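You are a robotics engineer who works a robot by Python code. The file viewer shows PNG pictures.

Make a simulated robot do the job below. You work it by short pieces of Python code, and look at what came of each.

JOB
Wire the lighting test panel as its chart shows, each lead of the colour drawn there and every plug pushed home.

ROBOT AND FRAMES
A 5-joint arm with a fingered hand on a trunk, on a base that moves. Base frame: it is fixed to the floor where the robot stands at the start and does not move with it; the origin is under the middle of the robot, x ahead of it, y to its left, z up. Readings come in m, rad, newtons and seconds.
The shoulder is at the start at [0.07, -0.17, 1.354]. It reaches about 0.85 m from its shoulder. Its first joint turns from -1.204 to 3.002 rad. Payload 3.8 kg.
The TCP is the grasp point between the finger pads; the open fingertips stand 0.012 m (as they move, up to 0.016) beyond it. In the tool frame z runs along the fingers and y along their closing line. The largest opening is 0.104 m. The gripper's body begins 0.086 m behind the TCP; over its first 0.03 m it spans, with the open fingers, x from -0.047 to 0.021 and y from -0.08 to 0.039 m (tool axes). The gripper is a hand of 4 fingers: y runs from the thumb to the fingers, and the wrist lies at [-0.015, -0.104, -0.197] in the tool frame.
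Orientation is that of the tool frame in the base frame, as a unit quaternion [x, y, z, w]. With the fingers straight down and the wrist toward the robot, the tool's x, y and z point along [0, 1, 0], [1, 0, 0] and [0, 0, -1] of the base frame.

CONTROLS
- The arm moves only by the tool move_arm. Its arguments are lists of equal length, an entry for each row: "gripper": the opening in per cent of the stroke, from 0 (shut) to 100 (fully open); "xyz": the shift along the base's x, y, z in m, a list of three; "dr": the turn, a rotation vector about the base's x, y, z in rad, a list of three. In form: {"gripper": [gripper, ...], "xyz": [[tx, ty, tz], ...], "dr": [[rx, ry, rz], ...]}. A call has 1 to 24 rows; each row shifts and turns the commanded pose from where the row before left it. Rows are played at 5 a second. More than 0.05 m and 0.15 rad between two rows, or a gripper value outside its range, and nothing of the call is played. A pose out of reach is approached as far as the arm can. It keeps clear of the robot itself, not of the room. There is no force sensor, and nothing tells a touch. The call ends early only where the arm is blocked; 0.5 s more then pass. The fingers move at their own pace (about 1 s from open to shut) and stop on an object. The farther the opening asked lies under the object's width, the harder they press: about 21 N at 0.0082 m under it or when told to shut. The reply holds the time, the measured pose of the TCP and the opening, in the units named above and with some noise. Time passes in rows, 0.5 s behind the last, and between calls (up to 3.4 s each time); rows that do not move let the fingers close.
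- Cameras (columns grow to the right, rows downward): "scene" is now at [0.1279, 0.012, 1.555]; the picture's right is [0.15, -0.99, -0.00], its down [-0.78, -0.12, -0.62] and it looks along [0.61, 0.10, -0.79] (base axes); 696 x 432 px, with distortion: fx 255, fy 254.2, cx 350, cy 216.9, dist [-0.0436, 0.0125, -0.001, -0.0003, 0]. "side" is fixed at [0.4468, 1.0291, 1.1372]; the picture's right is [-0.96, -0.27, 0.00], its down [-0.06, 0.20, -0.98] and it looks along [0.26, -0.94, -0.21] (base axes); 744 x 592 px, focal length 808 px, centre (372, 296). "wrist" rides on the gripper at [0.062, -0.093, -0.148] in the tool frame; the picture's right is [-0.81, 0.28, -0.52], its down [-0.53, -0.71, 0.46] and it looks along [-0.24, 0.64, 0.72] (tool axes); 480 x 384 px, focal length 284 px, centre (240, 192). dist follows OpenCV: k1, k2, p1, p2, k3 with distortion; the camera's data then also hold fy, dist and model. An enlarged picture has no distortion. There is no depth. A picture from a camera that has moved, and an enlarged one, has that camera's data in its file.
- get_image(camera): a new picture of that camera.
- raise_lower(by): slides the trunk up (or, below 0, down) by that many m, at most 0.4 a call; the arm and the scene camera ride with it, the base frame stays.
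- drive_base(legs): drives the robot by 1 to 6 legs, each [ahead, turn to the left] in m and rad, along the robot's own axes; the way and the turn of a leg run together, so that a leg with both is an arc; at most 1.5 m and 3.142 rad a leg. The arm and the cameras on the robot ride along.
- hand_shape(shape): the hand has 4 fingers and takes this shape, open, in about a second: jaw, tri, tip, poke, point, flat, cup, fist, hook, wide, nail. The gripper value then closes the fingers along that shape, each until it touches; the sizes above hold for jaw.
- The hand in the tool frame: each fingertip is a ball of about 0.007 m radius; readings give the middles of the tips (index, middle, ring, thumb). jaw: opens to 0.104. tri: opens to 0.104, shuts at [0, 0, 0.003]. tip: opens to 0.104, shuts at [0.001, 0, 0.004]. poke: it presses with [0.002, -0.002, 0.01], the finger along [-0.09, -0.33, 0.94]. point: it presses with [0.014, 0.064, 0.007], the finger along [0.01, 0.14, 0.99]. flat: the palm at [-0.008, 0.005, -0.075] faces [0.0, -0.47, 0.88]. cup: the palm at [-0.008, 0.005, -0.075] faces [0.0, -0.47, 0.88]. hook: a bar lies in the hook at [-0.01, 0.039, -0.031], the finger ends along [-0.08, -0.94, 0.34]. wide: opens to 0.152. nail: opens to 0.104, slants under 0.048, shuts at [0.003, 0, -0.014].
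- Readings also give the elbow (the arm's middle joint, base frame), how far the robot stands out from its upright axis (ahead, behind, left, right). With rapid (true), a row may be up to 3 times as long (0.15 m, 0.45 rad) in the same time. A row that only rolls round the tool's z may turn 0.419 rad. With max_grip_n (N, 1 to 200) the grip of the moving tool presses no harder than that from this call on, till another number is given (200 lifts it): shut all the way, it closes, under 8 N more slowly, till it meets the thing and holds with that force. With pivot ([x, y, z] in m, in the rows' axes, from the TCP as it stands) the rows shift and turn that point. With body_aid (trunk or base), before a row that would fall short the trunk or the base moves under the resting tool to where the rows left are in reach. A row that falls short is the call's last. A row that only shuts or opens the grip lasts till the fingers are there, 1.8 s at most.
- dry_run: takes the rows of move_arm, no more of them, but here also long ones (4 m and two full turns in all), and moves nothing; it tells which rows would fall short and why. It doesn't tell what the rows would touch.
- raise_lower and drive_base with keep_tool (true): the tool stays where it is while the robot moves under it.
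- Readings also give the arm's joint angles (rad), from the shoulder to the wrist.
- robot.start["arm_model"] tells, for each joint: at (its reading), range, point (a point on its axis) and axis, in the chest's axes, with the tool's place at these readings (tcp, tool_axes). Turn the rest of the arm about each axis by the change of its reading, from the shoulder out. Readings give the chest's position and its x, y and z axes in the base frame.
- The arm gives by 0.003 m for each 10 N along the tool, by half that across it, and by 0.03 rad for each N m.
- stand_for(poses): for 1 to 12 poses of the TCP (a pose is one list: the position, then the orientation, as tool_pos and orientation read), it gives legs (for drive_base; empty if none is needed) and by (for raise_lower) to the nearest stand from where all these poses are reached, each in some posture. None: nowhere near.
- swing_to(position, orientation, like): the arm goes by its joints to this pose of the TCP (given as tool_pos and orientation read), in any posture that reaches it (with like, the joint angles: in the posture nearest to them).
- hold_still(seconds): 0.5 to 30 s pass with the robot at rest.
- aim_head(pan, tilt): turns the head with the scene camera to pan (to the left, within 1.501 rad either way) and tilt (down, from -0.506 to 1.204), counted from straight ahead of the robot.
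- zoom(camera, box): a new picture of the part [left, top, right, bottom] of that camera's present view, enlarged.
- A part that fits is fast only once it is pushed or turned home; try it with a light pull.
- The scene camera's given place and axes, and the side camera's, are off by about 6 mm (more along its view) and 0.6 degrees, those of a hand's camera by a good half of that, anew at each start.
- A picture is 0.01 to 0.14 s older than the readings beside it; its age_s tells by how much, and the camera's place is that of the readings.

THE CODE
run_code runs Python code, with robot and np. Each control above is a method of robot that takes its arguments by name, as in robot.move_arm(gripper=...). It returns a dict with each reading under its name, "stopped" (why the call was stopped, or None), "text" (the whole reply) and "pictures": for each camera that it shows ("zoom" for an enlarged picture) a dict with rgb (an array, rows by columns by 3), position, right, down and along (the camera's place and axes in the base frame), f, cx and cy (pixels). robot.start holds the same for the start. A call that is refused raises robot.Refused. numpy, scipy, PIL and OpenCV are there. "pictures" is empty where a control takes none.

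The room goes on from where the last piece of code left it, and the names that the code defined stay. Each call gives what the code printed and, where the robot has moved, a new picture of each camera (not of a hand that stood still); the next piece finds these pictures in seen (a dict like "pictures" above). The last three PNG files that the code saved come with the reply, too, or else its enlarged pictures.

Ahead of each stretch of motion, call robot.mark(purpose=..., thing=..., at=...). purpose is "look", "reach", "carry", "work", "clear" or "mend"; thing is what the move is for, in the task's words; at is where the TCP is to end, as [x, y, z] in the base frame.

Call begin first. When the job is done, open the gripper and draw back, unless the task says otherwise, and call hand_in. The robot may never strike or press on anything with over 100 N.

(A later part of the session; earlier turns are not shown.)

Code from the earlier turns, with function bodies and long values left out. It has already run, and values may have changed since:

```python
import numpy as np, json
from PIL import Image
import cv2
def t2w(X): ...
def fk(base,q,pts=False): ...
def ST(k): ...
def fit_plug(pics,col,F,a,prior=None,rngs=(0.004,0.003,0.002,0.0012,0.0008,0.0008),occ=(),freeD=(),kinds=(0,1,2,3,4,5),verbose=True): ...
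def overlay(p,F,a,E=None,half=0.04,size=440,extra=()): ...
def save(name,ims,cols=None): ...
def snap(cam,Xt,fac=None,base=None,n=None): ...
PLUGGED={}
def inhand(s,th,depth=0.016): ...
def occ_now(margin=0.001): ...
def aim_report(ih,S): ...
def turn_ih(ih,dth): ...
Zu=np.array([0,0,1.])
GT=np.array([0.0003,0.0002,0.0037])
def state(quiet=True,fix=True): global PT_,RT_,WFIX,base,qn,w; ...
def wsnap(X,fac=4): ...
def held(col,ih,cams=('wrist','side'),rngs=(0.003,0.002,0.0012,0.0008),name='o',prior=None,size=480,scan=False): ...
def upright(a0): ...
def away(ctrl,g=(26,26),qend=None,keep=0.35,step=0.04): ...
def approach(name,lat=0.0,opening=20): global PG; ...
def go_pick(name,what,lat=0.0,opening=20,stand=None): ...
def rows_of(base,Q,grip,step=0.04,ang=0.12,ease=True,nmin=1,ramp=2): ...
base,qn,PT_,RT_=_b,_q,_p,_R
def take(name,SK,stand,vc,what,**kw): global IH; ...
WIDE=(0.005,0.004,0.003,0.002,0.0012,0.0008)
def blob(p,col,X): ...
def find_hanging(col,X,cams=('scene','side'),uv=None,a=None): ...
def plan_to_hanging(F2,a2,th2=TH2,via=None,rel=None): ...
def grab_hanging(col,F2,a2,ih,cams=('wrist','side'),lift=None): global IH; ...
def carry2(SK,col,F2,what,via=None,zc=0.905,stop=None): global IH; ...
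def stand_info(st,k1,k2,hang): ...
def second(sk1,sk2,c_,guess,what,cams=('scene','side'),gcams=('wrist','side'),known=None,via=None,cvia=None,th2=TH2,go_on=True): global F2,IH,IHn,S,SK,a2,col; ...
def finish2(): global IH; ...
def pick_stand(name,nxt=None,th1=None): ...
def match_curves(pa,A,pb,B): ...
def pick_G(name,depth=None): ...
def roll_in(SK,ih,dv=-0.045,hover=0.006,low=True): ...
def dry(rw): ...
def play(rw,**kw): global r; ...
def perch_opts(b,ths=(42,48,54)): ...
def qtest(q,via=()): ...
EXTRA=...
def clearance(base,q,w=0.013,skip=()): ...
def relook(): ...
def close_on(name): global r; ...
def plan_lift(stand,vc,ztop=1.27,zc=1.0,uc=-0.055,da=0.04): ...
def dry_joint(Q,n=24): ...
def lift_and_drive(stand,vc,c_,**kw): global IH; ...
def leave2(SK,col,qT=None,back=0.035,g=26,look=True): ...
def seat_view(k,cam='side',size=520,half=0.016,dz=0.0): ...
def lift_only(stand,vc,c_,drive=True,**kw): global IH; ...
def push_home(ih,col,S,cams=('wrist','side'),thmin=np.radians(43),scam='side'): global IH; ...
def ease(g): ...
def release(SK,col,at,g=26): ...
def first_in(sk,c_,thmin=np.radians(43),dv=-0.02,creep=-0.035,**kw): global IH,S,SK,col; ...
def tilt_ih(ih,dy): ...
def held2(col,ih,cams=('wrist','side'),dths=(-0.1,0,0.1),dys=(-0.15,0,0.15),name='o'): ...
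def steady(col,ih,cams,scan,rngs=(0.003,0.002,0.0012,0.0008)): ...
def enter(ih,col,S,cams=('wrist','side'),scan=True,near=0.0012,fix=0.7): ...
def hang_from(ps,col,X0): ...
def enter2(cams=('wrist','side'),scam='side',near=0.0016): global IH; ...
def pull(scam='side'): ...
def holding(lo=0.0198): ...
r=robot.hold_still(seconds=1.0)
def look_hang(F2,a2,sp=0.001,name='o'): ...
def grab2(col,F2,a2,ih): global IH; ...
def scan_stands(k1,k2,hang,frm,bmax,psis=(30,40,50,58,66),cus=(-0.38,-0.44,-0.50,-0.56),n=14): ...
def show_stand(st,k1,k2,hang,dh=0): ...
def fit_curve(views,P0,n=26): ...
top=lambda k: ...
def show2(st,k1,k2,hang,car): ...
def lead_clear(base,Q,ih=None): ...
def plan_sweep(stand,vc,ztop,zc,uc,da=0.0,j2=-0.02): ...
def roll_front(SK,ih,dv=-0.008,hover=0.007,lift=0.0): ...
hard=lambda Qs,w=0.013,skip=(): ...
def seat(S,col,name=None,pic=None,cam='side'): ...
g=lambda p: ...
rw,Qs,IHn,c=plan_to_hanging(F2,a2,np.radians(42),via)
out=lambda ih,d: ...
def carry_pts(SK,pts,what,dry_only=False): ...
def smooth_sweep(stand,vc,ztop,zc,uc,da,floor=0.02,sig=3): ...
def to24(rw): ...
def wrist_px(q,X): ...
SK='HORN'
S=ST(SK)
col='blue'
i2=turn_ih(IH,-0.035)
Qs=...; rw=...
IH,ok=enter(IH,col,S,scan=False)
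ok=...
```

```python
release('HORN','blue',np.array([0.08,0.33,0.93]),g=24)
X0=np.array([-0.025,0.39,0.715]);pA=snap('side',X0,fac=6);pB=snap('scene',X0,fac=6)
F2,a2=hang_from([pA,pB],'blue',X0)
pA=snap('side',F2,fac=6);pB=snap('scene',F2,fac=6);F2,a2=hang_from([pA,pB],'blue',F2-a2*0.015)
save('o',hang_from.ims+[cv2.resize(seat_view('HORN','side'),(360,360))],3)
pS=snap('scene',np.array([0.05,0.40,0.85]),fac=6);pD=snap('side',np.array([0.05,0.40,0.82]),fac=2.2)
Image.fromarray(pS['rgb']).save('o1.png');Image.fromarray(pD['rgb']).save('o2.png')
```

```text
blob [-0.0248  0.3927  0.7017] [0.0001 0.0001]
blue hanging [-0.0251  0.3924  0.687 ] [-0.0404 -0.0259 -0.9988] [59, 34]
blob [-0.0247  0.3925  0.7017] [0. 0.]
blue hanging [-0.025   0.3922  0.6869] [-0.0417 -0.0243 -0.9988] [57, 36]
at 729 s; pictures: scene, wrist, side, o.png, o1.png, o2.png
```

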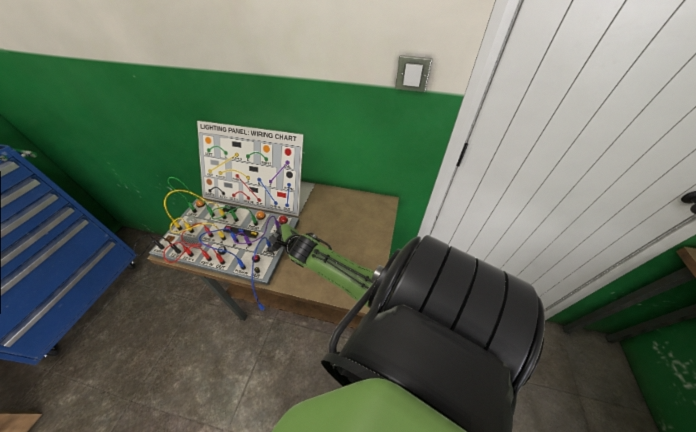

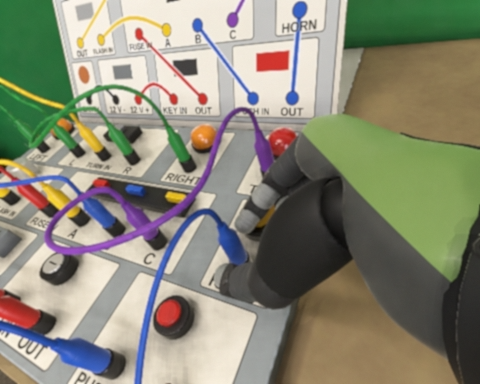

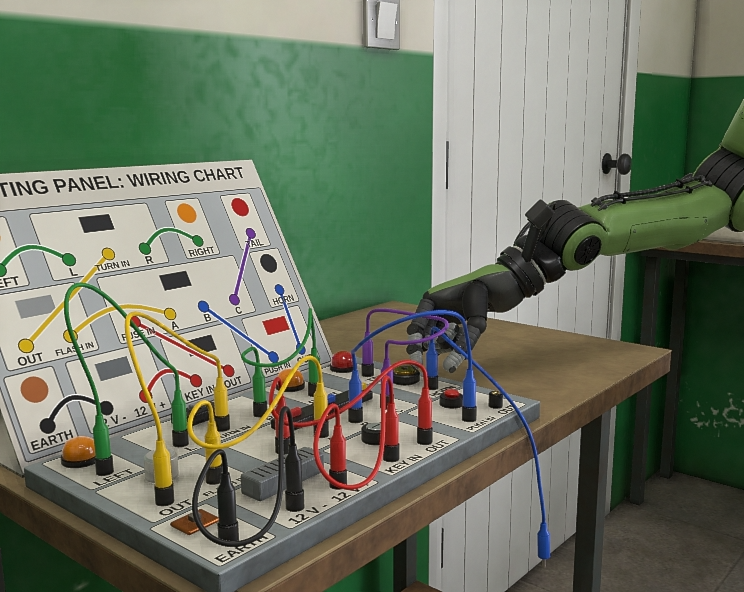

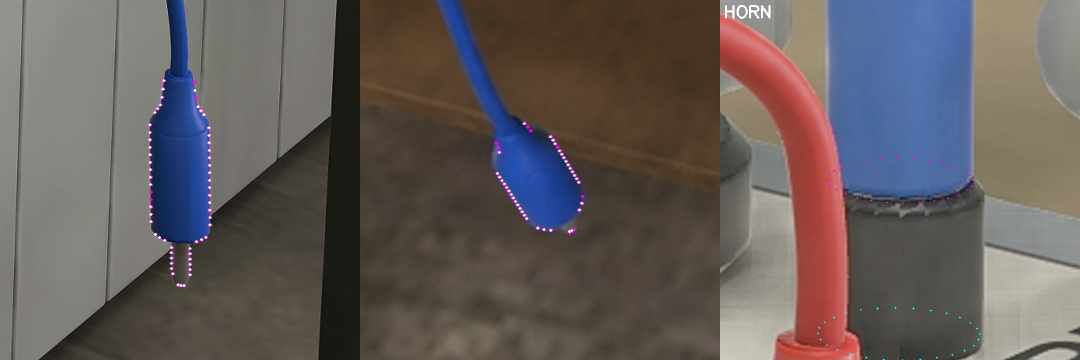

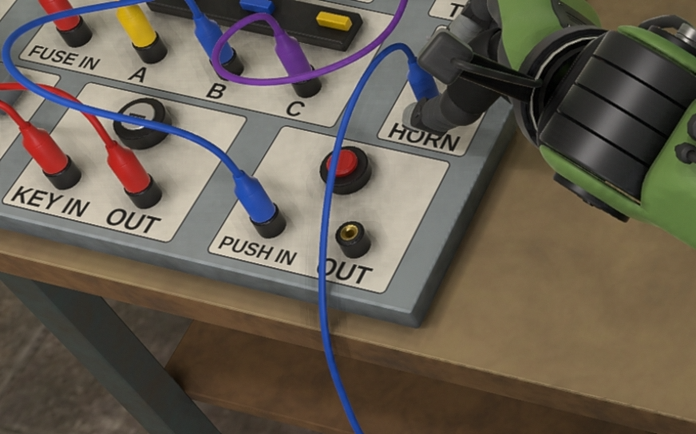

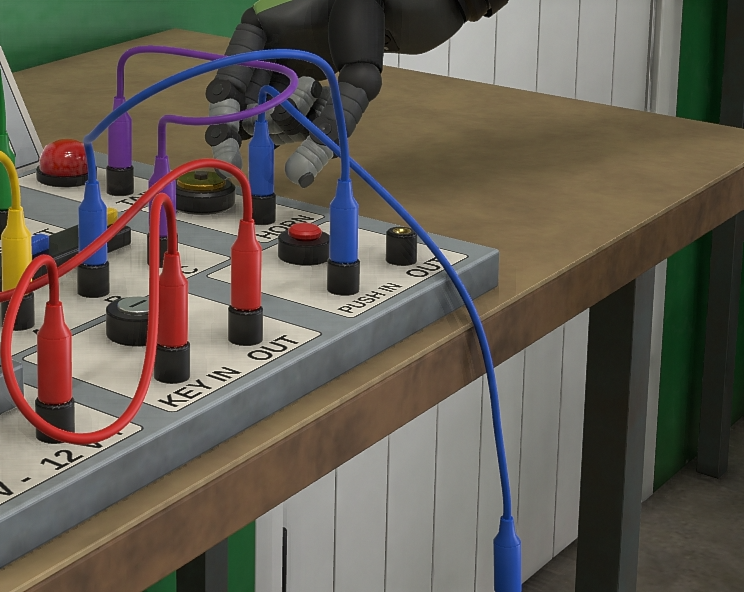

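```python
EXTRA['hang']=([(0.125,0.389,0.892),(0.123,0.396,0.912),(0.11,0.41,0.91),(0.07,0.413,0.89),(0.03,0.408,0.865),(0.0,0.402,0.84),(-0.017,0.397,0.80),(-0.023,0.393,0.74)],0.002)
G0=PT_+RT_@GT;bh=np.array([RT_[0,2],RT_[1,2],0]);bh/=np.linalg.norm(bh)
via=[G0-bh*0.03+Zu*0.014,np.array([0.06,0.335,0.905]),np.array([-0.03,0.33,0.885]),np.array([-0.066,0.352,0.80])]
rw,Qs,ih2,c=plan_to_hanging(F2,a2,np.radians(42),via);print(dry(rw))
for i,q in enumerate(Qs):
    p,R=fk(base,q);print(i,(p+R@GT).round(3),q.round(2),[(round(d*1e3),k_,n) for d,k_,n in clearance(base,q,0.03)[:3]])
```

```text
grasp q [ 0.1  -0.02  0.96 -0.08 -1.06] y [-0.43  0.9  -0.  ] [(0.0067, 'hang', 'ring'), (0.0351, 'table', 'wrist')]
20 [(0.0249, 'HORN', 'index', 0), (0.0273, 'hang', 'index', 16), (0.0297, 'horn', 'index', 0)]
None
0 [0.125 0.386 0.868] [ 0.02  0.37  1.5  -0.63  1.58] [(-1, 'horn', 'index'), (6, 'HORN', 'index'), (19, 'panel', 'index')]
1 [0.132 0.372 0.874] [-0.01  0.41  1.54 -0.64  1.62] [(5, 'horn', 'index'), (10, 'HORN', 'thumb'), (20, 'hang', 'thumb')]
2 [0.12  0.348 0.889] [-0.11  0.46  1.67 -0.63  1.63] [(25, 'HORN', 'index'), (30, 'horn', 'index'), (30, 'hang', 'index')]
3 [0.096 0.341 0.898] [-0.18  0.46  1.75 -0.59  1.52] [(28, 'HORN', 'index'), (34, 'hang', 'index'), (46, 'ploop', 'index')]
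4 [0.076 0.337 0.903] [-0.21  0.45  1.79 -0.55  1.39] [(40, 'HORN', 'index'), (45, 'hang', 'index'), (47, 'ploop', 'index')]
5 [0.055 0.334 0.905] [-0.25  0.42  1.83 -0.5   1.24] [(55, 'ploop', 'index'), (56, 'HORN', 'index'), (58, 'panel', 'thumb')]
6 [0.033 0.332 0.906] [-0.28  0.38  1.86 -0.45  1.08] [(59, 'panel', 'thumb'), (66, 'hang', 'index'), (66, 'OUTP', 'index')]
7 [0.008 0.329 0.903] [-0.31  0.32  1.88 -0.4   0.89] [(58, 'panel', 'thumb'), (66, 'table', 'thumb'), (66, 'OUTP', 'index')]
8 [-0.016  0.329  0.895] [-0.33  0.24  1.88 -0.35  0.7 ] [(58, 'panel', 'index'), (60, 'table', 'thumb'), (69, 'OUTP', 'index')]
9 [-0.035  0.331  0.88 ] [-0.33  0.16  1.85 -0.31  0.5 ] [(52, 'panel', 'index'), (56, 'table', 'thumb'), (70, 'hang', 'index')]
10 [-0.05   0.335  0.861] [-0.32  0.09  1.8  -0.28  0.31] [(50, 'panel', 'index'), (53, 'table', 'thumb'), (63, 'hang', 'index')]
11 [-0.059  0.341  0.84 ] [-0.3   0.04  1.74 -0.26  0.12] [(48, 'table', 'index'), (53, 'panel', 'ring'), (58, 'hang', 'index')]
12 [-0.064  0.346  0.822] [-0.27  0.    1.67 -0.24 -0.06] [(47, 'panel', 'ring'), (48, 'table', 'index'), (52, 'hang', 'index')]
13 [-0.066  0.351  0.804] [-0.23 -0.02  1.6  -0.23 -0.22] [(46, 'table', 'ring'), (46, 'hang', 'index'), (46, 'panel', 'ring')]
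14 [-0.066  0.355  0.788] [-0.2  -0.03  1.53 -0.22 -0.37] [(42, 'table', 'ring'), (43, 'hang', 'index'), (49, 'panel', 'ring')]
15 [-0.063  0.36   0.772] [-0.17 -0.04  1.46 -0.21 -0.52] [(39, 'hang', 'index'), (41, 'table', 'ring'), (54, 'panel', 'ring')]
16 [-0.06   0.363  0.759] [-0.13 -0.05  1.39 -0.2  -0.66] [(35, 'hang', 'index'), (44, 'table', 'ring'), (57, 'panel', 'ring')]
17 [-0.056  0.367  0.746] [-0.1  -0.05  1.33 -0.2  -0.8 ] [(31, 'hang', 'index'), (45, 'table', 'ring'), (62, 'panel', 'ring')]
18 [-0.052  0.37   0.735] [-0.06 -0.05  1.26 -0.19 -0.94] [(27, 'hang', 'index'), (45, 'table', 'ring'), (66, 'panel', 'ring')]
19 [-0.049  0.372  0.727] [-0.04 -0.05  1.21 -0.19 -1.04] [(28, 'hang', 'index'), (47, 'table', 'ring'), (71, 'panel', 'ring')]
20 [-0.047  0.373  0.723] [-0.03 -0.05  1.18 -0.18 -1.09] [(29, 'hang', 'index'), (48, 'table', 'thumb'), (73, 'panel', 'ring')]
at 729 s; pictures: scene, wrist, side
```

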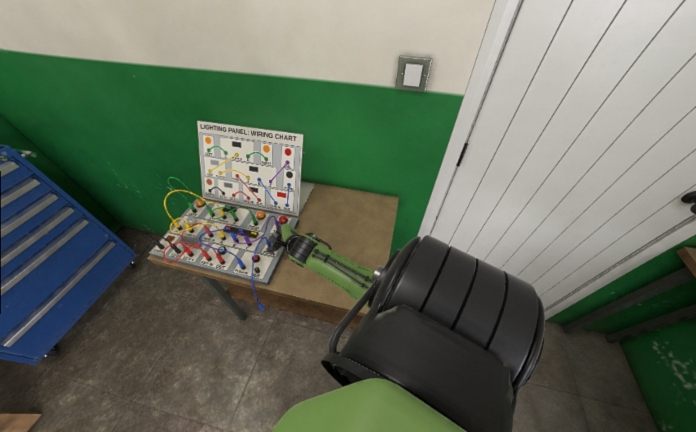

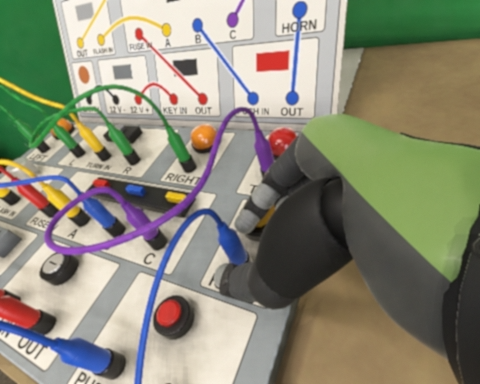

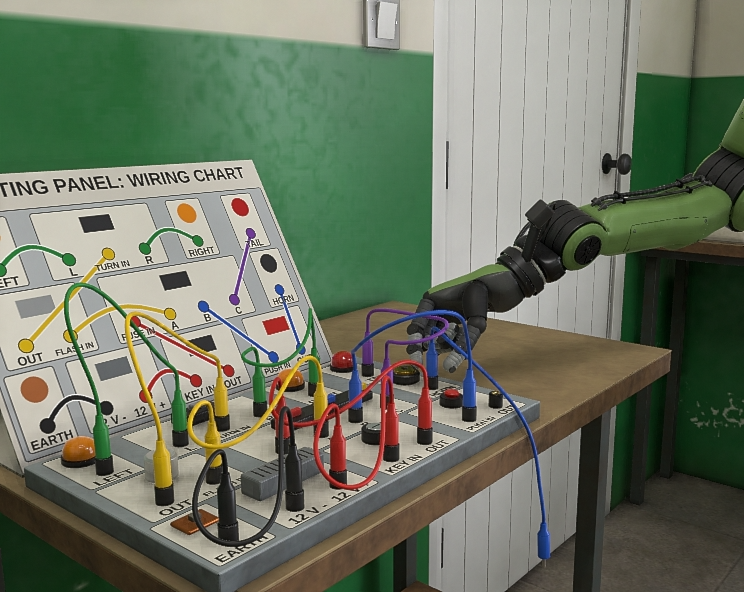

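```python
via[0]=G0+np.array([0.004,-0.029,0.02])
rw,Qs,ih2,c=plan_to_hanging(F2,a2,np.radians(42),via);n=len(rw['gripper']);rw['gripper']=np.interp(np.arange(n),[0.3*n,0.85*n],[24,33]).tolist()
for q in Qs[:3]: print([(round(d*1e3),k_,n_) for d,k_,n_ in clearance(base,q,0.025)[:3]])
robot.mark(purpose='reach',thing='free plug of the blue lead',at=t2w(F2+[0,0,0.016]).round(3).tolist())
play(rw);state()
pC=wsnap(F2-a2*0.01,4);pA=snap('side',F2,fac=6)
F3,a3,E=fit_plug([pC,pA],'blue',F2,a2,rngs=WIDE,verbose=False,occ=occ_now(0.001));print(F2,F3,a3,[len(e) for e in E])
save('o',[overlay(p,F3,a3,e,size=400) for p,e in zip([pC,pA],E)])
```

```text
grasp q [ 0.1  -0.02  0.96 -0.08 -1.06] y [-0.43  0.9  -0.  ] [(0.0067, 'hang', 'ring'), (0.0351, 'table', 'wrist')]
20 [(0.0233, 'HORN', 'index', 0), (0.0273, 'hang', 'index', 16), (0.0328, 'horn', 'index', 0)]
[(-1, 'horn', 'index'), (4, 'HORN', 'index'), (19, 'panel', 'index')]
[(8, 'HORN', 'thumb'), (8, 'horn', 'index'), (17, 'hang', 'thumb')]
[(23, 'HORN', 'index'), (28, 'hang', 'index'), (34, 'horn', 'index')]
[-0.025   0.3922  0.6869] [-0.025   0.3921  0.6868] [-0.0354 -0.0383 -0.9986] [29, 57]
at 733 s; pictures: scene, wrist, side, o.png
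```

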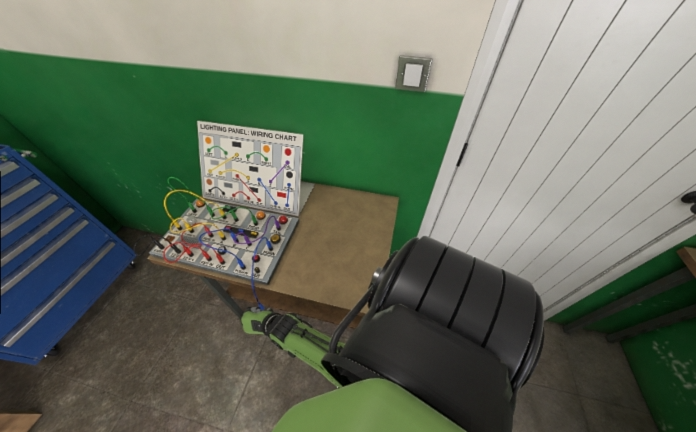

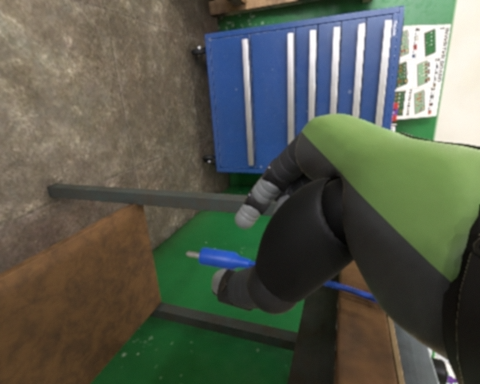

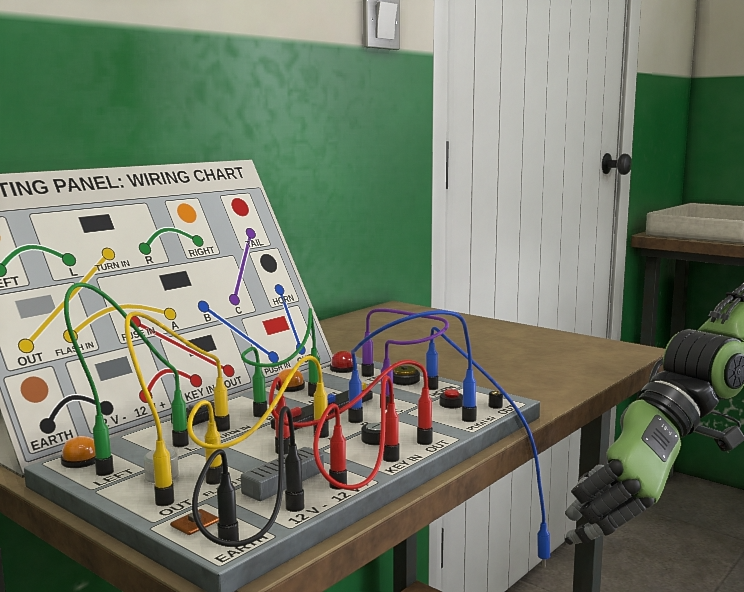

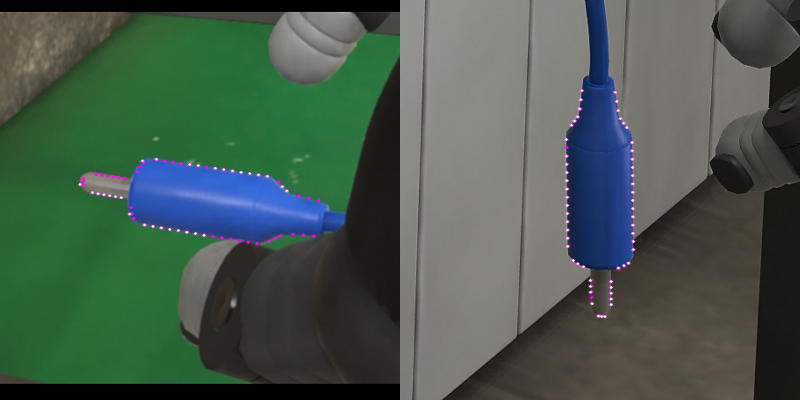

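```python
ex=EXTRA.pop('hang')
F,a=grab2('blue',F3,a3,out(IHn,0.001))
SK='OUTP';S=ST(SK);col='blue'
pts=[[-0.04,0.385,0.76],[-0.04,0.378,0.83],[-0.02,0.38,0.882],S+[-0.012,-0.004,0.037]]
carry_pts(SK,pts,'x',dry_only=True)
```

```text
[(0.0361, 'table', 'wrist', 6), (0.0617, 'panel', 'palm', 6), (0.0955, 'OUTP', 'palm', 6)]
  err mm [-0.2  0.4  0.3]
in hand: F [ 0.0133 -0.0002  0.0161] a [0.7413 0.0063 0.6712] theta 42.2 depth mm 18.2 off mm [-0.3  0.1  0.3]
  left to go mm [-0.3 -0.7 -1.4]
in hand: F [ 0.0124 -0.0002  0.0125] a [ 0.739  -0.0432  0.6723] theta 42.3 depth mm 14.8 off mm [ 0.5  0.5 -0.6]
  gap 0.0219 0.009
  carry 11 [(0.0197, 'table', 'thumb', 3), (0.0201, 'PUSH', 'index', 10), (0.0257, 'barch', 'index', 10), (0.0323, 'button', 'index', 10)] b 23 [-0.14 -0.05  0.96 -0.76 -1.1 ] [ 0.1   0.11  1.87 -0.1  -0.91]
None
at 736 s; pictures: scene, wrist, side, o1.png
```

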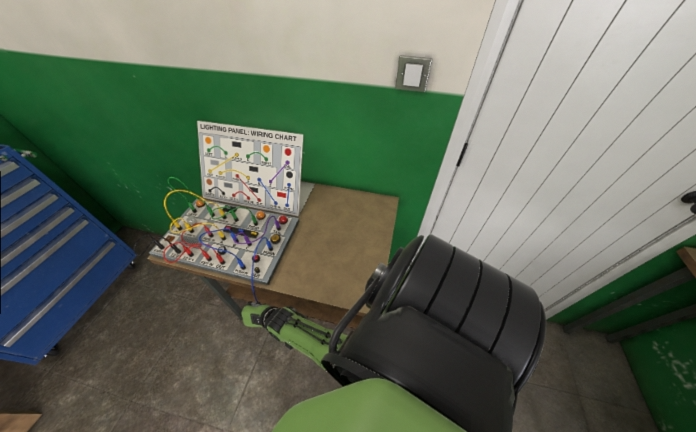

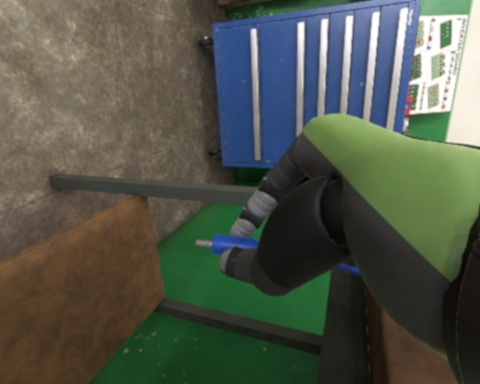

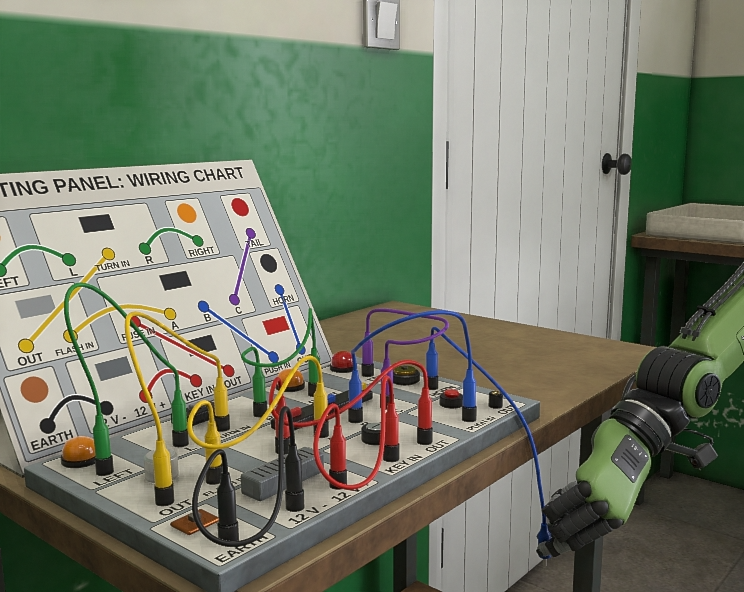

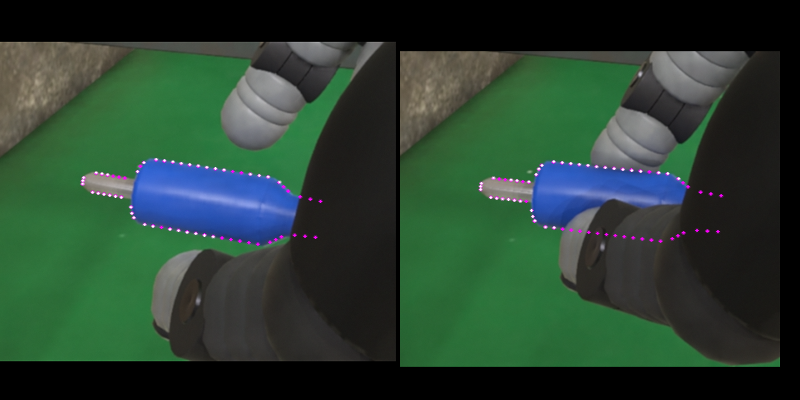

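```python
carry_pts(SK,pts,'blue plug to OUT of the push button')
IH=held(col,IH);T=aim_report(IH,S);print(r['width'],r['fingertips'][0],r['fingertips'][3])
```

```text
carry 11 [(0.0197, 'table', 'thumb', 3), (0.0201, 'PUSH', 'index', 10), (0.0257, 'barch', 'index', 10), (0.0323, 'button', 'index', 10)] b 23 [-0.14 -0.05  0.96 -0.76 -1.1 ] [ 0.1   0.11  1.87 -0.1  -0.91]
  wrist fix mm [ 0.2 -0.9  0.3] ['OUTP'] rms 0.02
t 739.1 base [-0.3666 -0.0508  1.2425  1.358 ] q [-0.015  0.111  1.724 -0.675 -0.903] pinch [0.0401 0.3952 0.8883] w 0.0092 tips [0.0013, 0.0108, 0.0039] [-0.0003, -0.01, 0.0018]
  n [39, 43] in hand: F [0.0117 0.0008 0.0143] a [ 0.7332 -0.053   0.6779] theta 42.8 depth mm 15.9 off mm [-0.5  1.2  0.7]
tip - socket mm [2.31 2.17 5.43] tilt deg [ 0.6 -0.2]
0.0092 [0.0013, 0.0108, 0.0039] [-0.0003, -0.01, 0.0018]
at 739 s; pictures: scene, wrist, side, o.png
```

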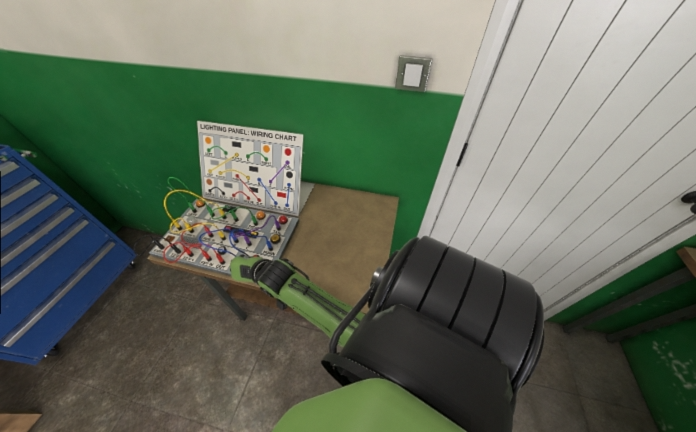

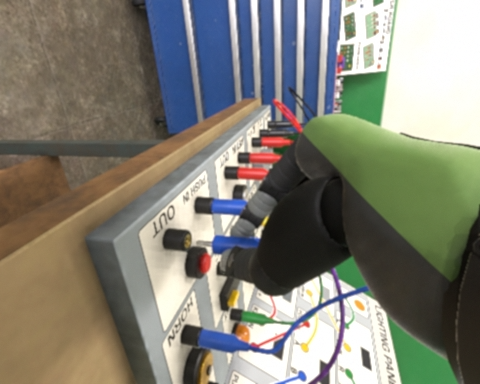

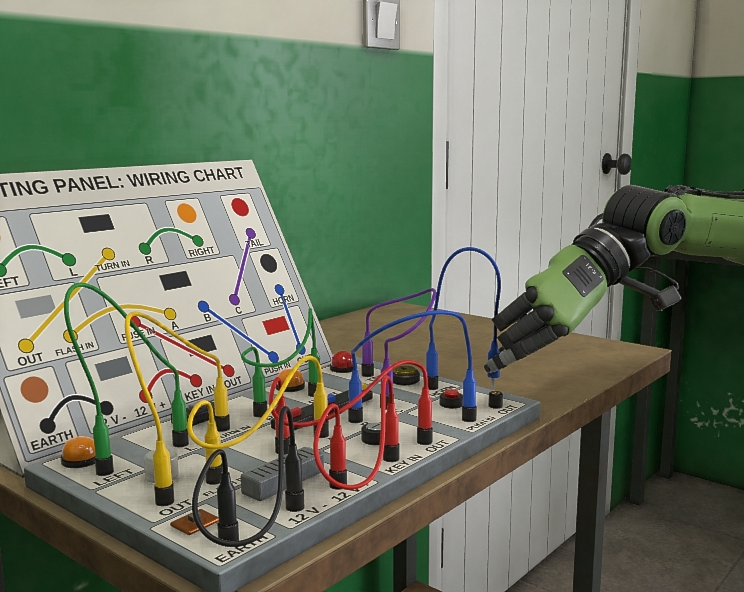

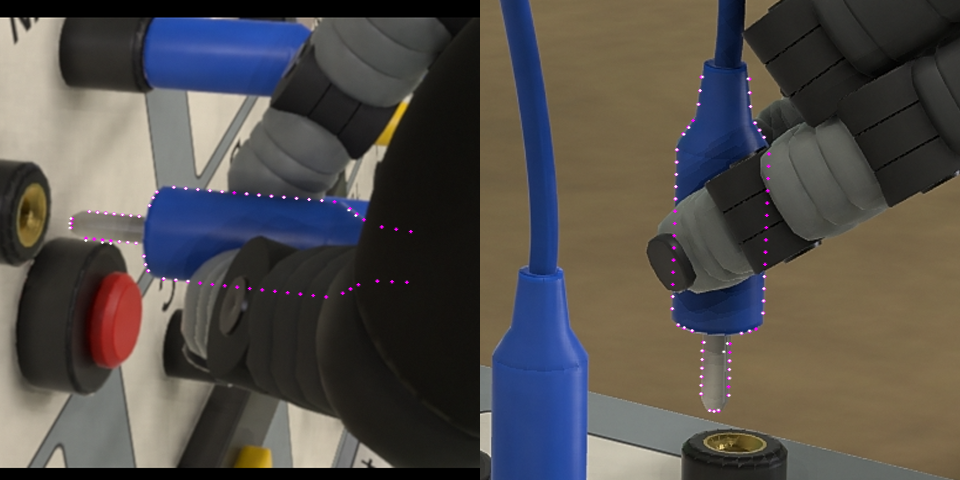

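```python
robot.mark(purpose='work',thing='blue plug in OUT of the push button',at=t2w(S+[0,0,0.016]).round(3).tolist())
ok=enter2();print(ok)
```

```text
n [41, 43] in hand: F [0.0117 0.0008 0.0143] a [ 0.7334 -0.0553  0.6775] theta 42.7 depth mm 15.9 off mm [-0.5  1.3  0.7]
tip - socket mm [2.29 2.11 5.45] tilt deg [ 0.6 -0.3]
  n [39, 44] in hand: F [0.0117 0.0008 0.0143] a [ 0.7335 -0.0543  0.6775] theta 42.7 depth mm 15.9 off mm [-0.5  1.2  0.7]
  n [41, 45] in hand: F [0.0117 0.0008 0.0143] a [ 0.7337 -0.0549  0.6772] theta 42.7 depth mm 15.9 off mm [-0.5  1.2  0.6]
tip - socket mm [2.28 2.11 5.44] tilt deg [ 0.6 -0.3]
  clear [(0.0221, 'PUSH', 'index', 0), (0.0276, 'barch', 'index', 0)]
  t 740.0 off plan mm [-0.6  -0.08  0.66] mrad [-3.4 -2.1  2.2] tips [0.0013, 0.0108, 0.0039] [-0.0003, -0.01, 0.0018]
  n [36, 41] in hand: F [0.0115 0.001  0.0145] a [ 0.7334 -0.0526  0.6778] theta 42.7 depth mm 15.9 off mm [-0.7  1.4  0.8]
  n [37, 41] in hand: F [0.0115 0.0009 0.0144] a [ 0.7342 -0.0523  0.6769] theta 42.7 depth mm 15.9 off mm [-0.7  1.4  0.8]
tip - socket mm [-0.39  0.1   3.18] tilt deg [ 0.2 -0.2]
  clear [(0.0224, 'PUSH', 'index', 0), (0.0275, 'button', 'index', 3)]
  t 741.3 off plan mm [ 0.14 -0.04  1.08] mrad [ 3.6 -0.2  0.2] tips [0.0013, 0.0108, 0.0039] [-0.0003, -0.01, 0.0018]
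  n [32, 43] in hand: F [0.0114 0.0011 0.0144] a [ 0.7402 -0.0565  0.67  ] theta 42.2 depth mm 15.7 off mm [-0.8  1.6  1. ]
tip - socket mm [ 0.07  0.09 -3.27] tilt deg [-0.2 -0.4]
entered
  clear [(0.0186, 'panel', 'thumb', 3), (0.023, 'PUSH', 'index', 0)]
  t 742.5 off plan mm [-0.96  1.9   4.7 ] mrad [12.8 -3.2  1. ] tips [0.0013, 0.0108, 0.0039] [-0.0015, -0.0095, 0.0019]
  n [29, 36] in hand: F [0.0098 0.0007 0.0136] a [ 0.7164 -0.0985  0.6907] theta 44.0 depth mm 14.5 off mm [-0.4  1.5  0.7]
tip - socket mm [ 0.11 -0.22 -8.87] tilt deg [ 2.7 -0.9]
  clear [(0.0162, 'panel', 'thumb', 3), (0.0225, 'button', 'index', 3)]
  t 743.6 off plan mm [0.1  0.67 3.08] mrad [ 6.3 -1.4  0.7] tips [0.002, 0.011, 0.0043] [-0.0012, -0.0101, 0.0031]
  spring mm [  0.6  -3.  -10.2]
  seat gap mm 0.15 tilt [0.8 0.2] n 28 rim 5
  clear [(0.021, 'PUSH', 'index', 1), (0.0243, 'panel', 'thumb', 0)]
  t 744.4 off plan mm [  0.8   -2.6  -12.14] mrad [-17.5   6.4  -1.9] tips [0.002, 0.011, 0.0043] [0.0002, -0.0103, 0.0019]
  spring mm [-0.1 -0.3  1.5]
  seat gap mm 0.27 tilt [1.2 0.7] n 28 rim 6
home True
True
at 744 s; pictures: scene, wrist, side, o.png, o1.png
```

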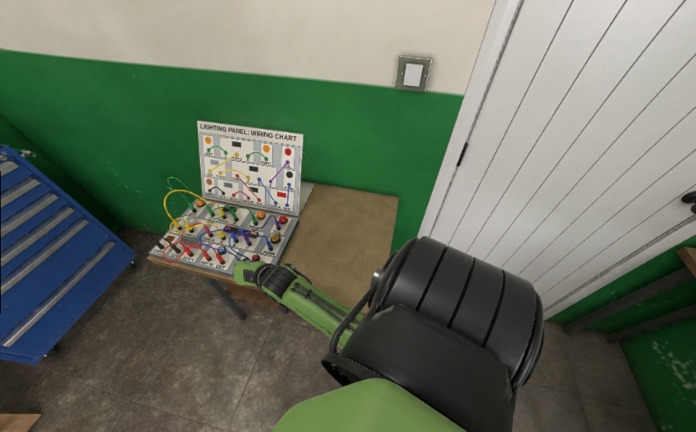

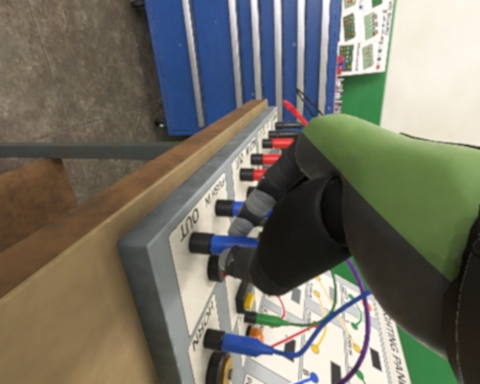

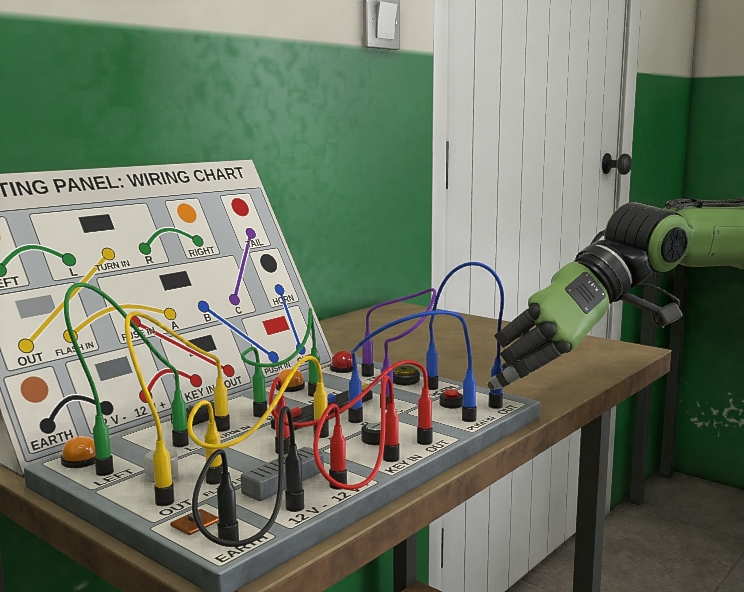

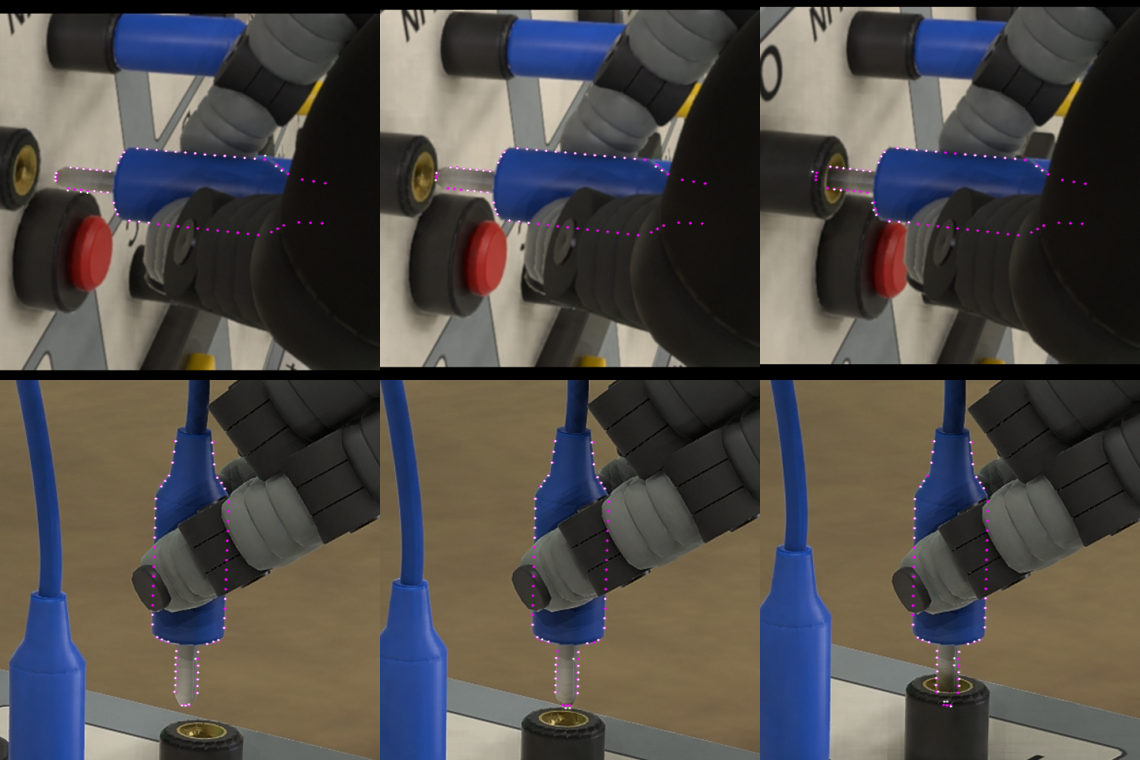

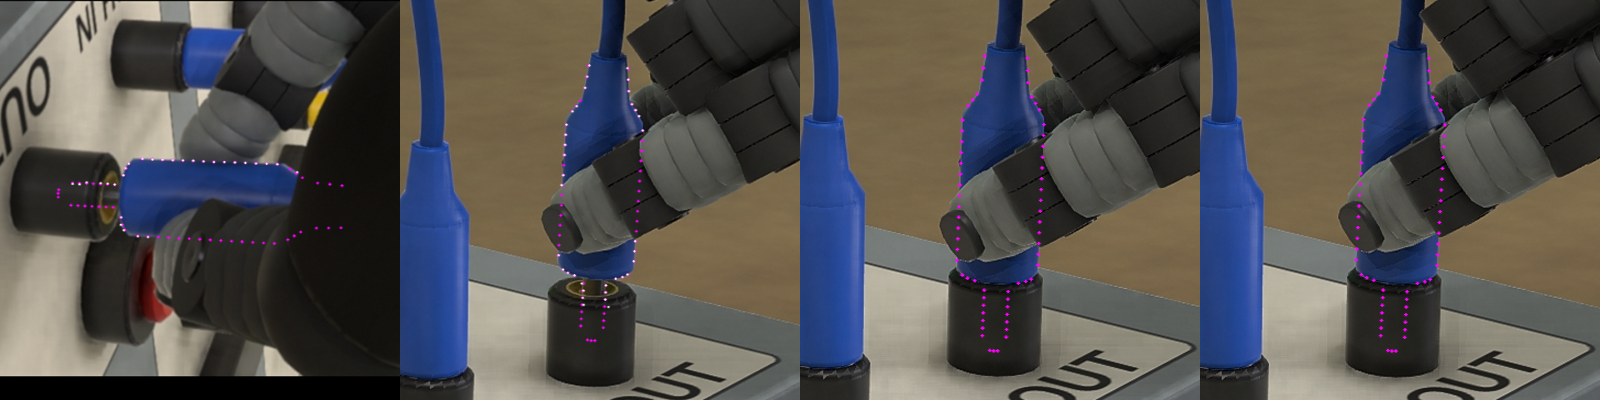

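```python
GE=np.array([-0.12,0.30,0.97])
release('OUTP','blue',GE,g=24)
G0=PT_+RT_@GT;bh=np.array([RT_[0,2],RT_[1,2],0]);bh/=np.linalg.norm(bh)
rw,Qs=away([G0-bh*0.03+Zu*0.014,G0-bh*0.085+Zu*0.055,GE],g=(24,24),step=0.035);n=len(rw['gripper']);rw['gripper']=np.interp(np.arange(n),[1,n-1],[24,100]).tolist()
for q,g in zip(Qs[1:],rw['gripper']): print(q.round(2),round(g),[(round(d*1e3),k_,n_) for d,k_,n_ in clearance(base,q,g*0.00104)[:2]])
assert min(clearance(base,q,g*0.00104)[0][0] for q,g in zip(Qs[1:],rw['gripper']))>0.005
play(rw);state(False);print(r['width'],r['stopped'])
```

```text
11 [(0.0033, 'OUTP', 'index', 0), (0.0186, 'PUSH', 'index', 0), (0.0189, 'panel', 'thumb', 0)]
[-0.05  0.09  1.71 -0.62 -0.91] 24 [(5, 'OUTP', 'index'), (24, 'panel', 'thumb')]
[-0.1   0.06  1.8  -0.66 -0.94] 24 [(23, 'OUTP', 'index'), (36, 'panel', 'thumb')]
[-0.15  0.01  1.92 -0.73 -0.99] 34 [(51, 'OUTP', 'index'), (58, 'panel', 'thumb')]
[-0.2  -0.05  2.03 -0.79 -1.04] 43 [(82, 'OUTP', 'thumb'), (84, 'panel', 'thumb')]
[-0.27 -0.13  2.14 -0.82 -1.12] 52 [(113, 'panel', 'thumb'), (115, 'OUTP', 'thumb')]
[-0.35 -0.23  2.23 -0.82 -1.22] 62 [(139, 'table', 'thumb'), (142, 'panel', 'thumb')]
[-0.31 -0.23  2.29 -1.01 -1.17] 72 [(148, 'table', 'thumb'), (156, 'panel', 'thumb')]
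[-0.27 -0.23  2.33 -1.2  -1.11] 81 [(157, 'table', 'thumb'), (170, 'panel', 'thumb')]
[-0.22 -0.23  2.36 -1.34 -1.06] 90 [(164, 'table', 'thumb'), (181, 'OUTP', 'index')]
[-0.2  -0.24  2.37 -1.42 -1.04] 100 [(168, 'table', 'thumb'), (187, 'OUTP', 'index')]
Traceback (most recent call last):
  File "code224", line 7, in <module>
    play(rw);state(False);print(r['width'],r['stopped'])
    ~~~~^^^^
  File "code79", line 15, in play
    if t: raise RuntimeError('dry run: '+t)
          ^^^^^^^^^^^^^^^^^^^^^^^^^^^^^^^^^
RuntimeError: dry run: would fall short: row 6, 7, 8, 9, 10 (row 6: the arm would meet the robot's body; short by 0.016 m and 0.0 rad; no clear posture reaches the last pose from here; it does with the base -0.1 m ahead and 0.0 to the left; with body_aid the robot looks for a place from which the rows are in reach)
fingertips at the last pose, as now bent (base frame): [[0.355, 0.209, 0.97], [0.338, 0.186, 1.021], [0.35, 0.183, 1.035], [0.354, 0.17, 0.971]]
at 746 s; pictures: scene, wrist, side, 2366_zoom.png
```

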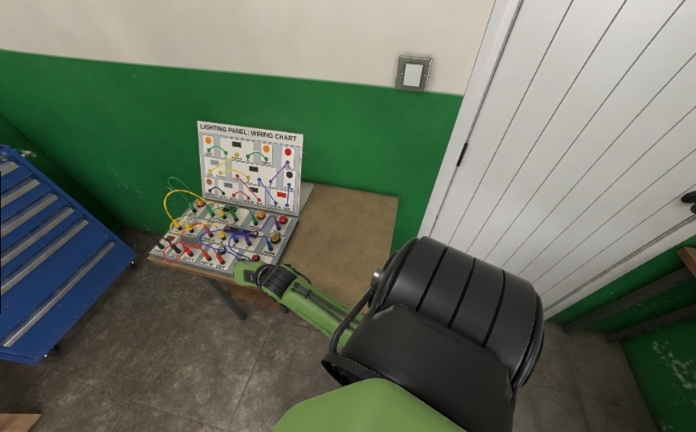

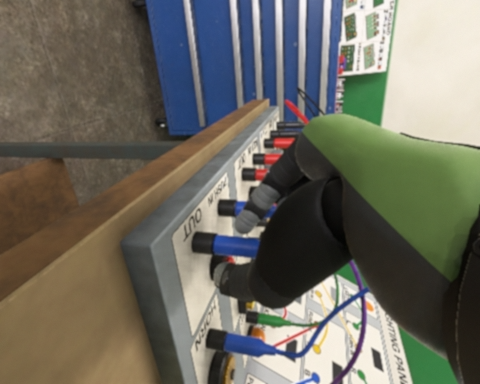

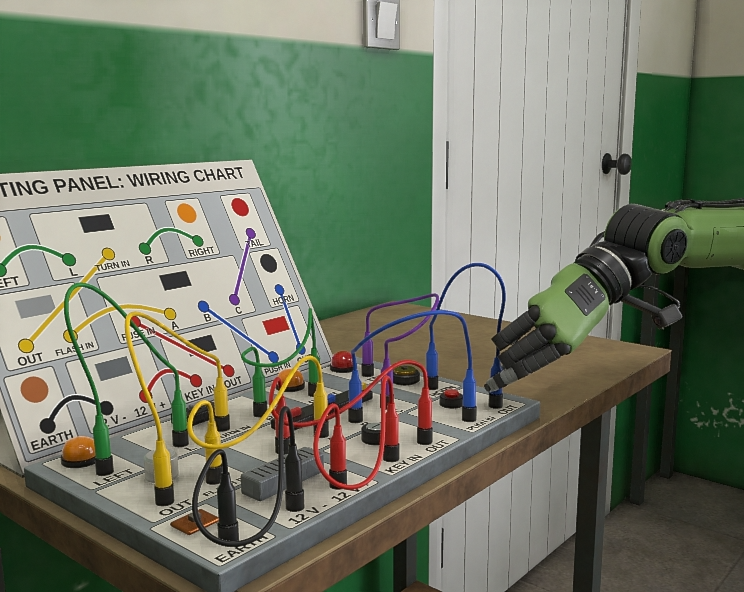

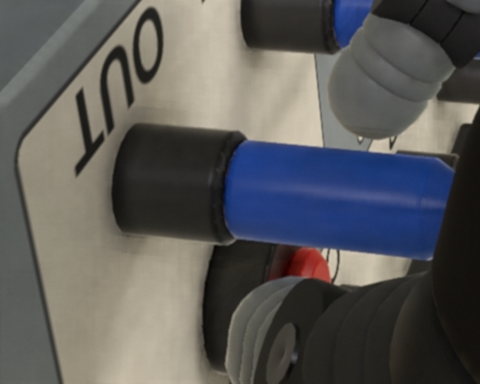

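```python
state();G0=PT_+RT_@GT
for GE in (np.array([-0.02,0.25,1.0]),np.array([0.01,0.22,1.0])):
    rw,Qs=away([G0-bh*0.03+Zu*0.014,G0-bh*0.06+np.array([0,-0.035,0.06]),GE],g=(24,24),step=0.035);n=len(rw['gripper']);rw['gripper']=np.interp(np.arange(n),[1,n-1],[24,100]).tolist()
    for q,g in zip(Qs[1:],rw['gripper']): print(q.round(2),round(g),[(round(d*1e3),k_,n_) for d,k_,n_ in clearance(base,q,g*0.00104)[:2]])
    t=dry(rw);print(t)
    if t is None and min(clearance(base,q,g*0.00104)[0][0] for q,g in zip(Qs[1:],rw['gripper']))>0.003:
        robot.mark(purpose='clear',thing='blue plug in OUT of the push button',at=t2w(GE).round(3).tolist())
        play(rw);state(False);print(r['width'],r['stopped']);break
```

```text
9 [(0.0033, 'OUTP', 'index', 0), (0.0186, 'PUSH', 'index', 0), (0.0189, 'panel', 'thumb', 0)]
[-0.05  0.09  1.71 -0.62 -0.92] 24 [(7, 'OUTP', 'index'), (24, 'panel', 'thumb')]
[-0.1   0.06  1.81 -0.67 -0.94] 24 [(22, 'OUTP', 'index'), (36, 'panel', 'thumb')]
[-0.17  0.05  1.95 -0.74 -0.95] 37 [(45, 'OUTP', 'index'), (60, 'panel', 'thumb')]
[-0.24  0.05  2.09 -0.81 -0.94] 49 [(70, 'OUTP', 'index'), (92, 'panel', 'index')]
[-0.3   0.08  2.22 -0.88 -0.91] 62 [(95, 'OUTP', 'index'), (116, 'panel', 'index')]
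[-0.36  0.14  2.34 -0.94 -0.86] 75 [(121, 'OUTP', 'index'), (140, 'panel', 'index')]
[-0.41  0.2   2.43 -0.99 -0.79] 87 [(141, 'OUTP', 'index'), (160, 'panel', 'index')]
[-0.44  0.25  2.48 -1.01 -0.75] 100 [(150, 'OUTP', 'index'), (169, 'table', 'thumb')]
None
t 748.3 base [-0.3665 -0.0517  1.243   1.3577] q [-0.443  0.251  2.477 -0.998 -0.742] pinch [-0.0207  0.2479  1.0006] w 0.101 tips [0.0004, 0.056, 0.002] [0.0001, -0.0588, 0.0011]
0.101 None
at 748 s; pictures: scene, wrist, side
```

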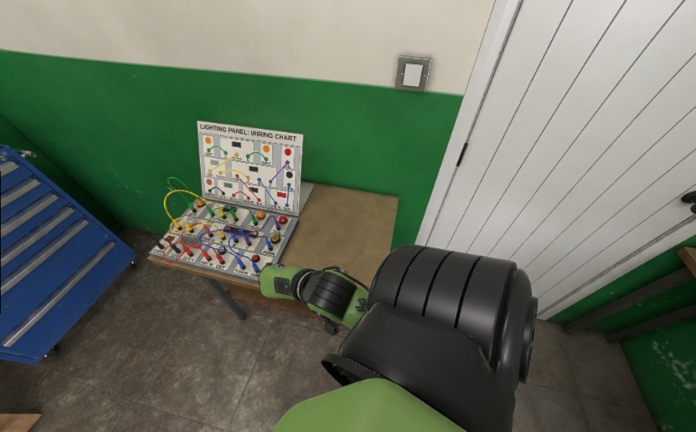

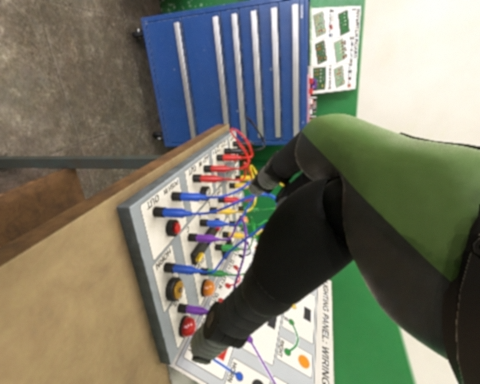

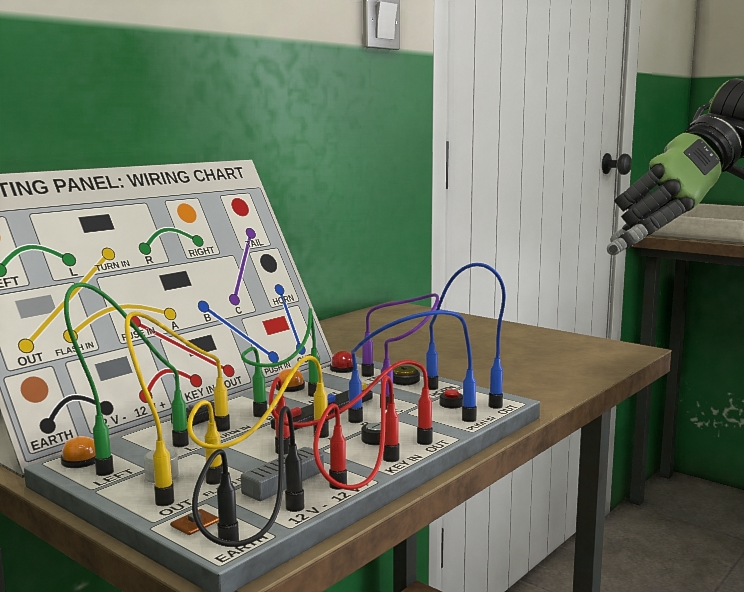

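```python
keys=list(PLUGGED);print(len(keys))
for k_ in keys:
    print(k_,PLUGGED[k_],end=' ')
    try: seat(ST(k_),PLUGGED[k_],cam='side')
    except Exception as e: print('fit failed',e)
save('o',[seat_view(k_,'side',size=300,half=0.013) for k_ in keys],5)
p=robot.zoom(camera='scene',box=[190,115,315,222])['pictures']['zoom'];Image.fromarray(p['rgb']).resize((1392,864),Image.LANCZOS).save('o1.png')
p=robot.zoom(camera='scene',box=[140,175,310,290])['pictures']['zoom'];Image.fromarray(p['rgb']).resize((1392,864),Image.LANCZOS).save('o2.png')
```

```text
20
L green   seat gap mm 0.43 tilt [ 1.  -0.1] n 43 rim 6
LEFT green   seat gap mm 0.08 tilt [-0.6 -0.9] n 45 rim 6
TURN yellow   seat gap mm 0.18 tilt [-0.  -0.1] n 41 rim 6
OUTF yellow   seat gap mm 0.1 tilt [-0.2 -0.9] n 44 rim 5
R green   seat gap mm 0.39 tilt [-0.8 -0.4] n 42 rim 5
RIGHT green   seat gap mm 0.4 tilt [0.4 0.3] n 29 rim 3
FLASH yellow   seat gap mm 0.22 tilt [ 0.6 -0.2] n 36 rim 4
FUSE red   seat gap mm 0.11 tilt [-0.1 -0.5] n 31 rim 5
A yellow   seat gap mm 0.58 tilt [ 0.5 -0.1] n 32 rim 0
B blue   seat gap mm 0.1 tilt [ 0.4 -0.1] n 35 rim 5
C purple   seat gap mm 0.06 tilt [ 0.1 -0.1] n 28 rim 0
TAIL purple   seat gap mm 0.21 tilt [0.1 0.4] n 37 rim 6
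PUSH blue   seat gap mm 0.07 tilt [-0.4 -0.3] n 45 rim 6
OUTK red   seat gap mm 0.49 tilt [0.2 0.3] n 43 rim 6
EARTH black   seat gap mm -0.64 tilt [-0.5  0.2] n 36 rim 0
12- black   seat gap mm -0.83 tilt [-1.2 -0. ] n 39 rim 0
12+ red   seat gap mm 0.25 tilt [0.6 0.3] n 44 rim 6
KEY red   seat gap mm 0.15 tilt [0.2 0.2] n 34 rim 6
HORN blue   seat gap mm 0.24 tilt [-0.1 -0.4] n 39 rim 4
OUTP blue   seat gap mm 0.34 tilt [0.3 0.5] n 46 rim 6
at 748 s; pictures: o.png, o1.png, o2.png
```

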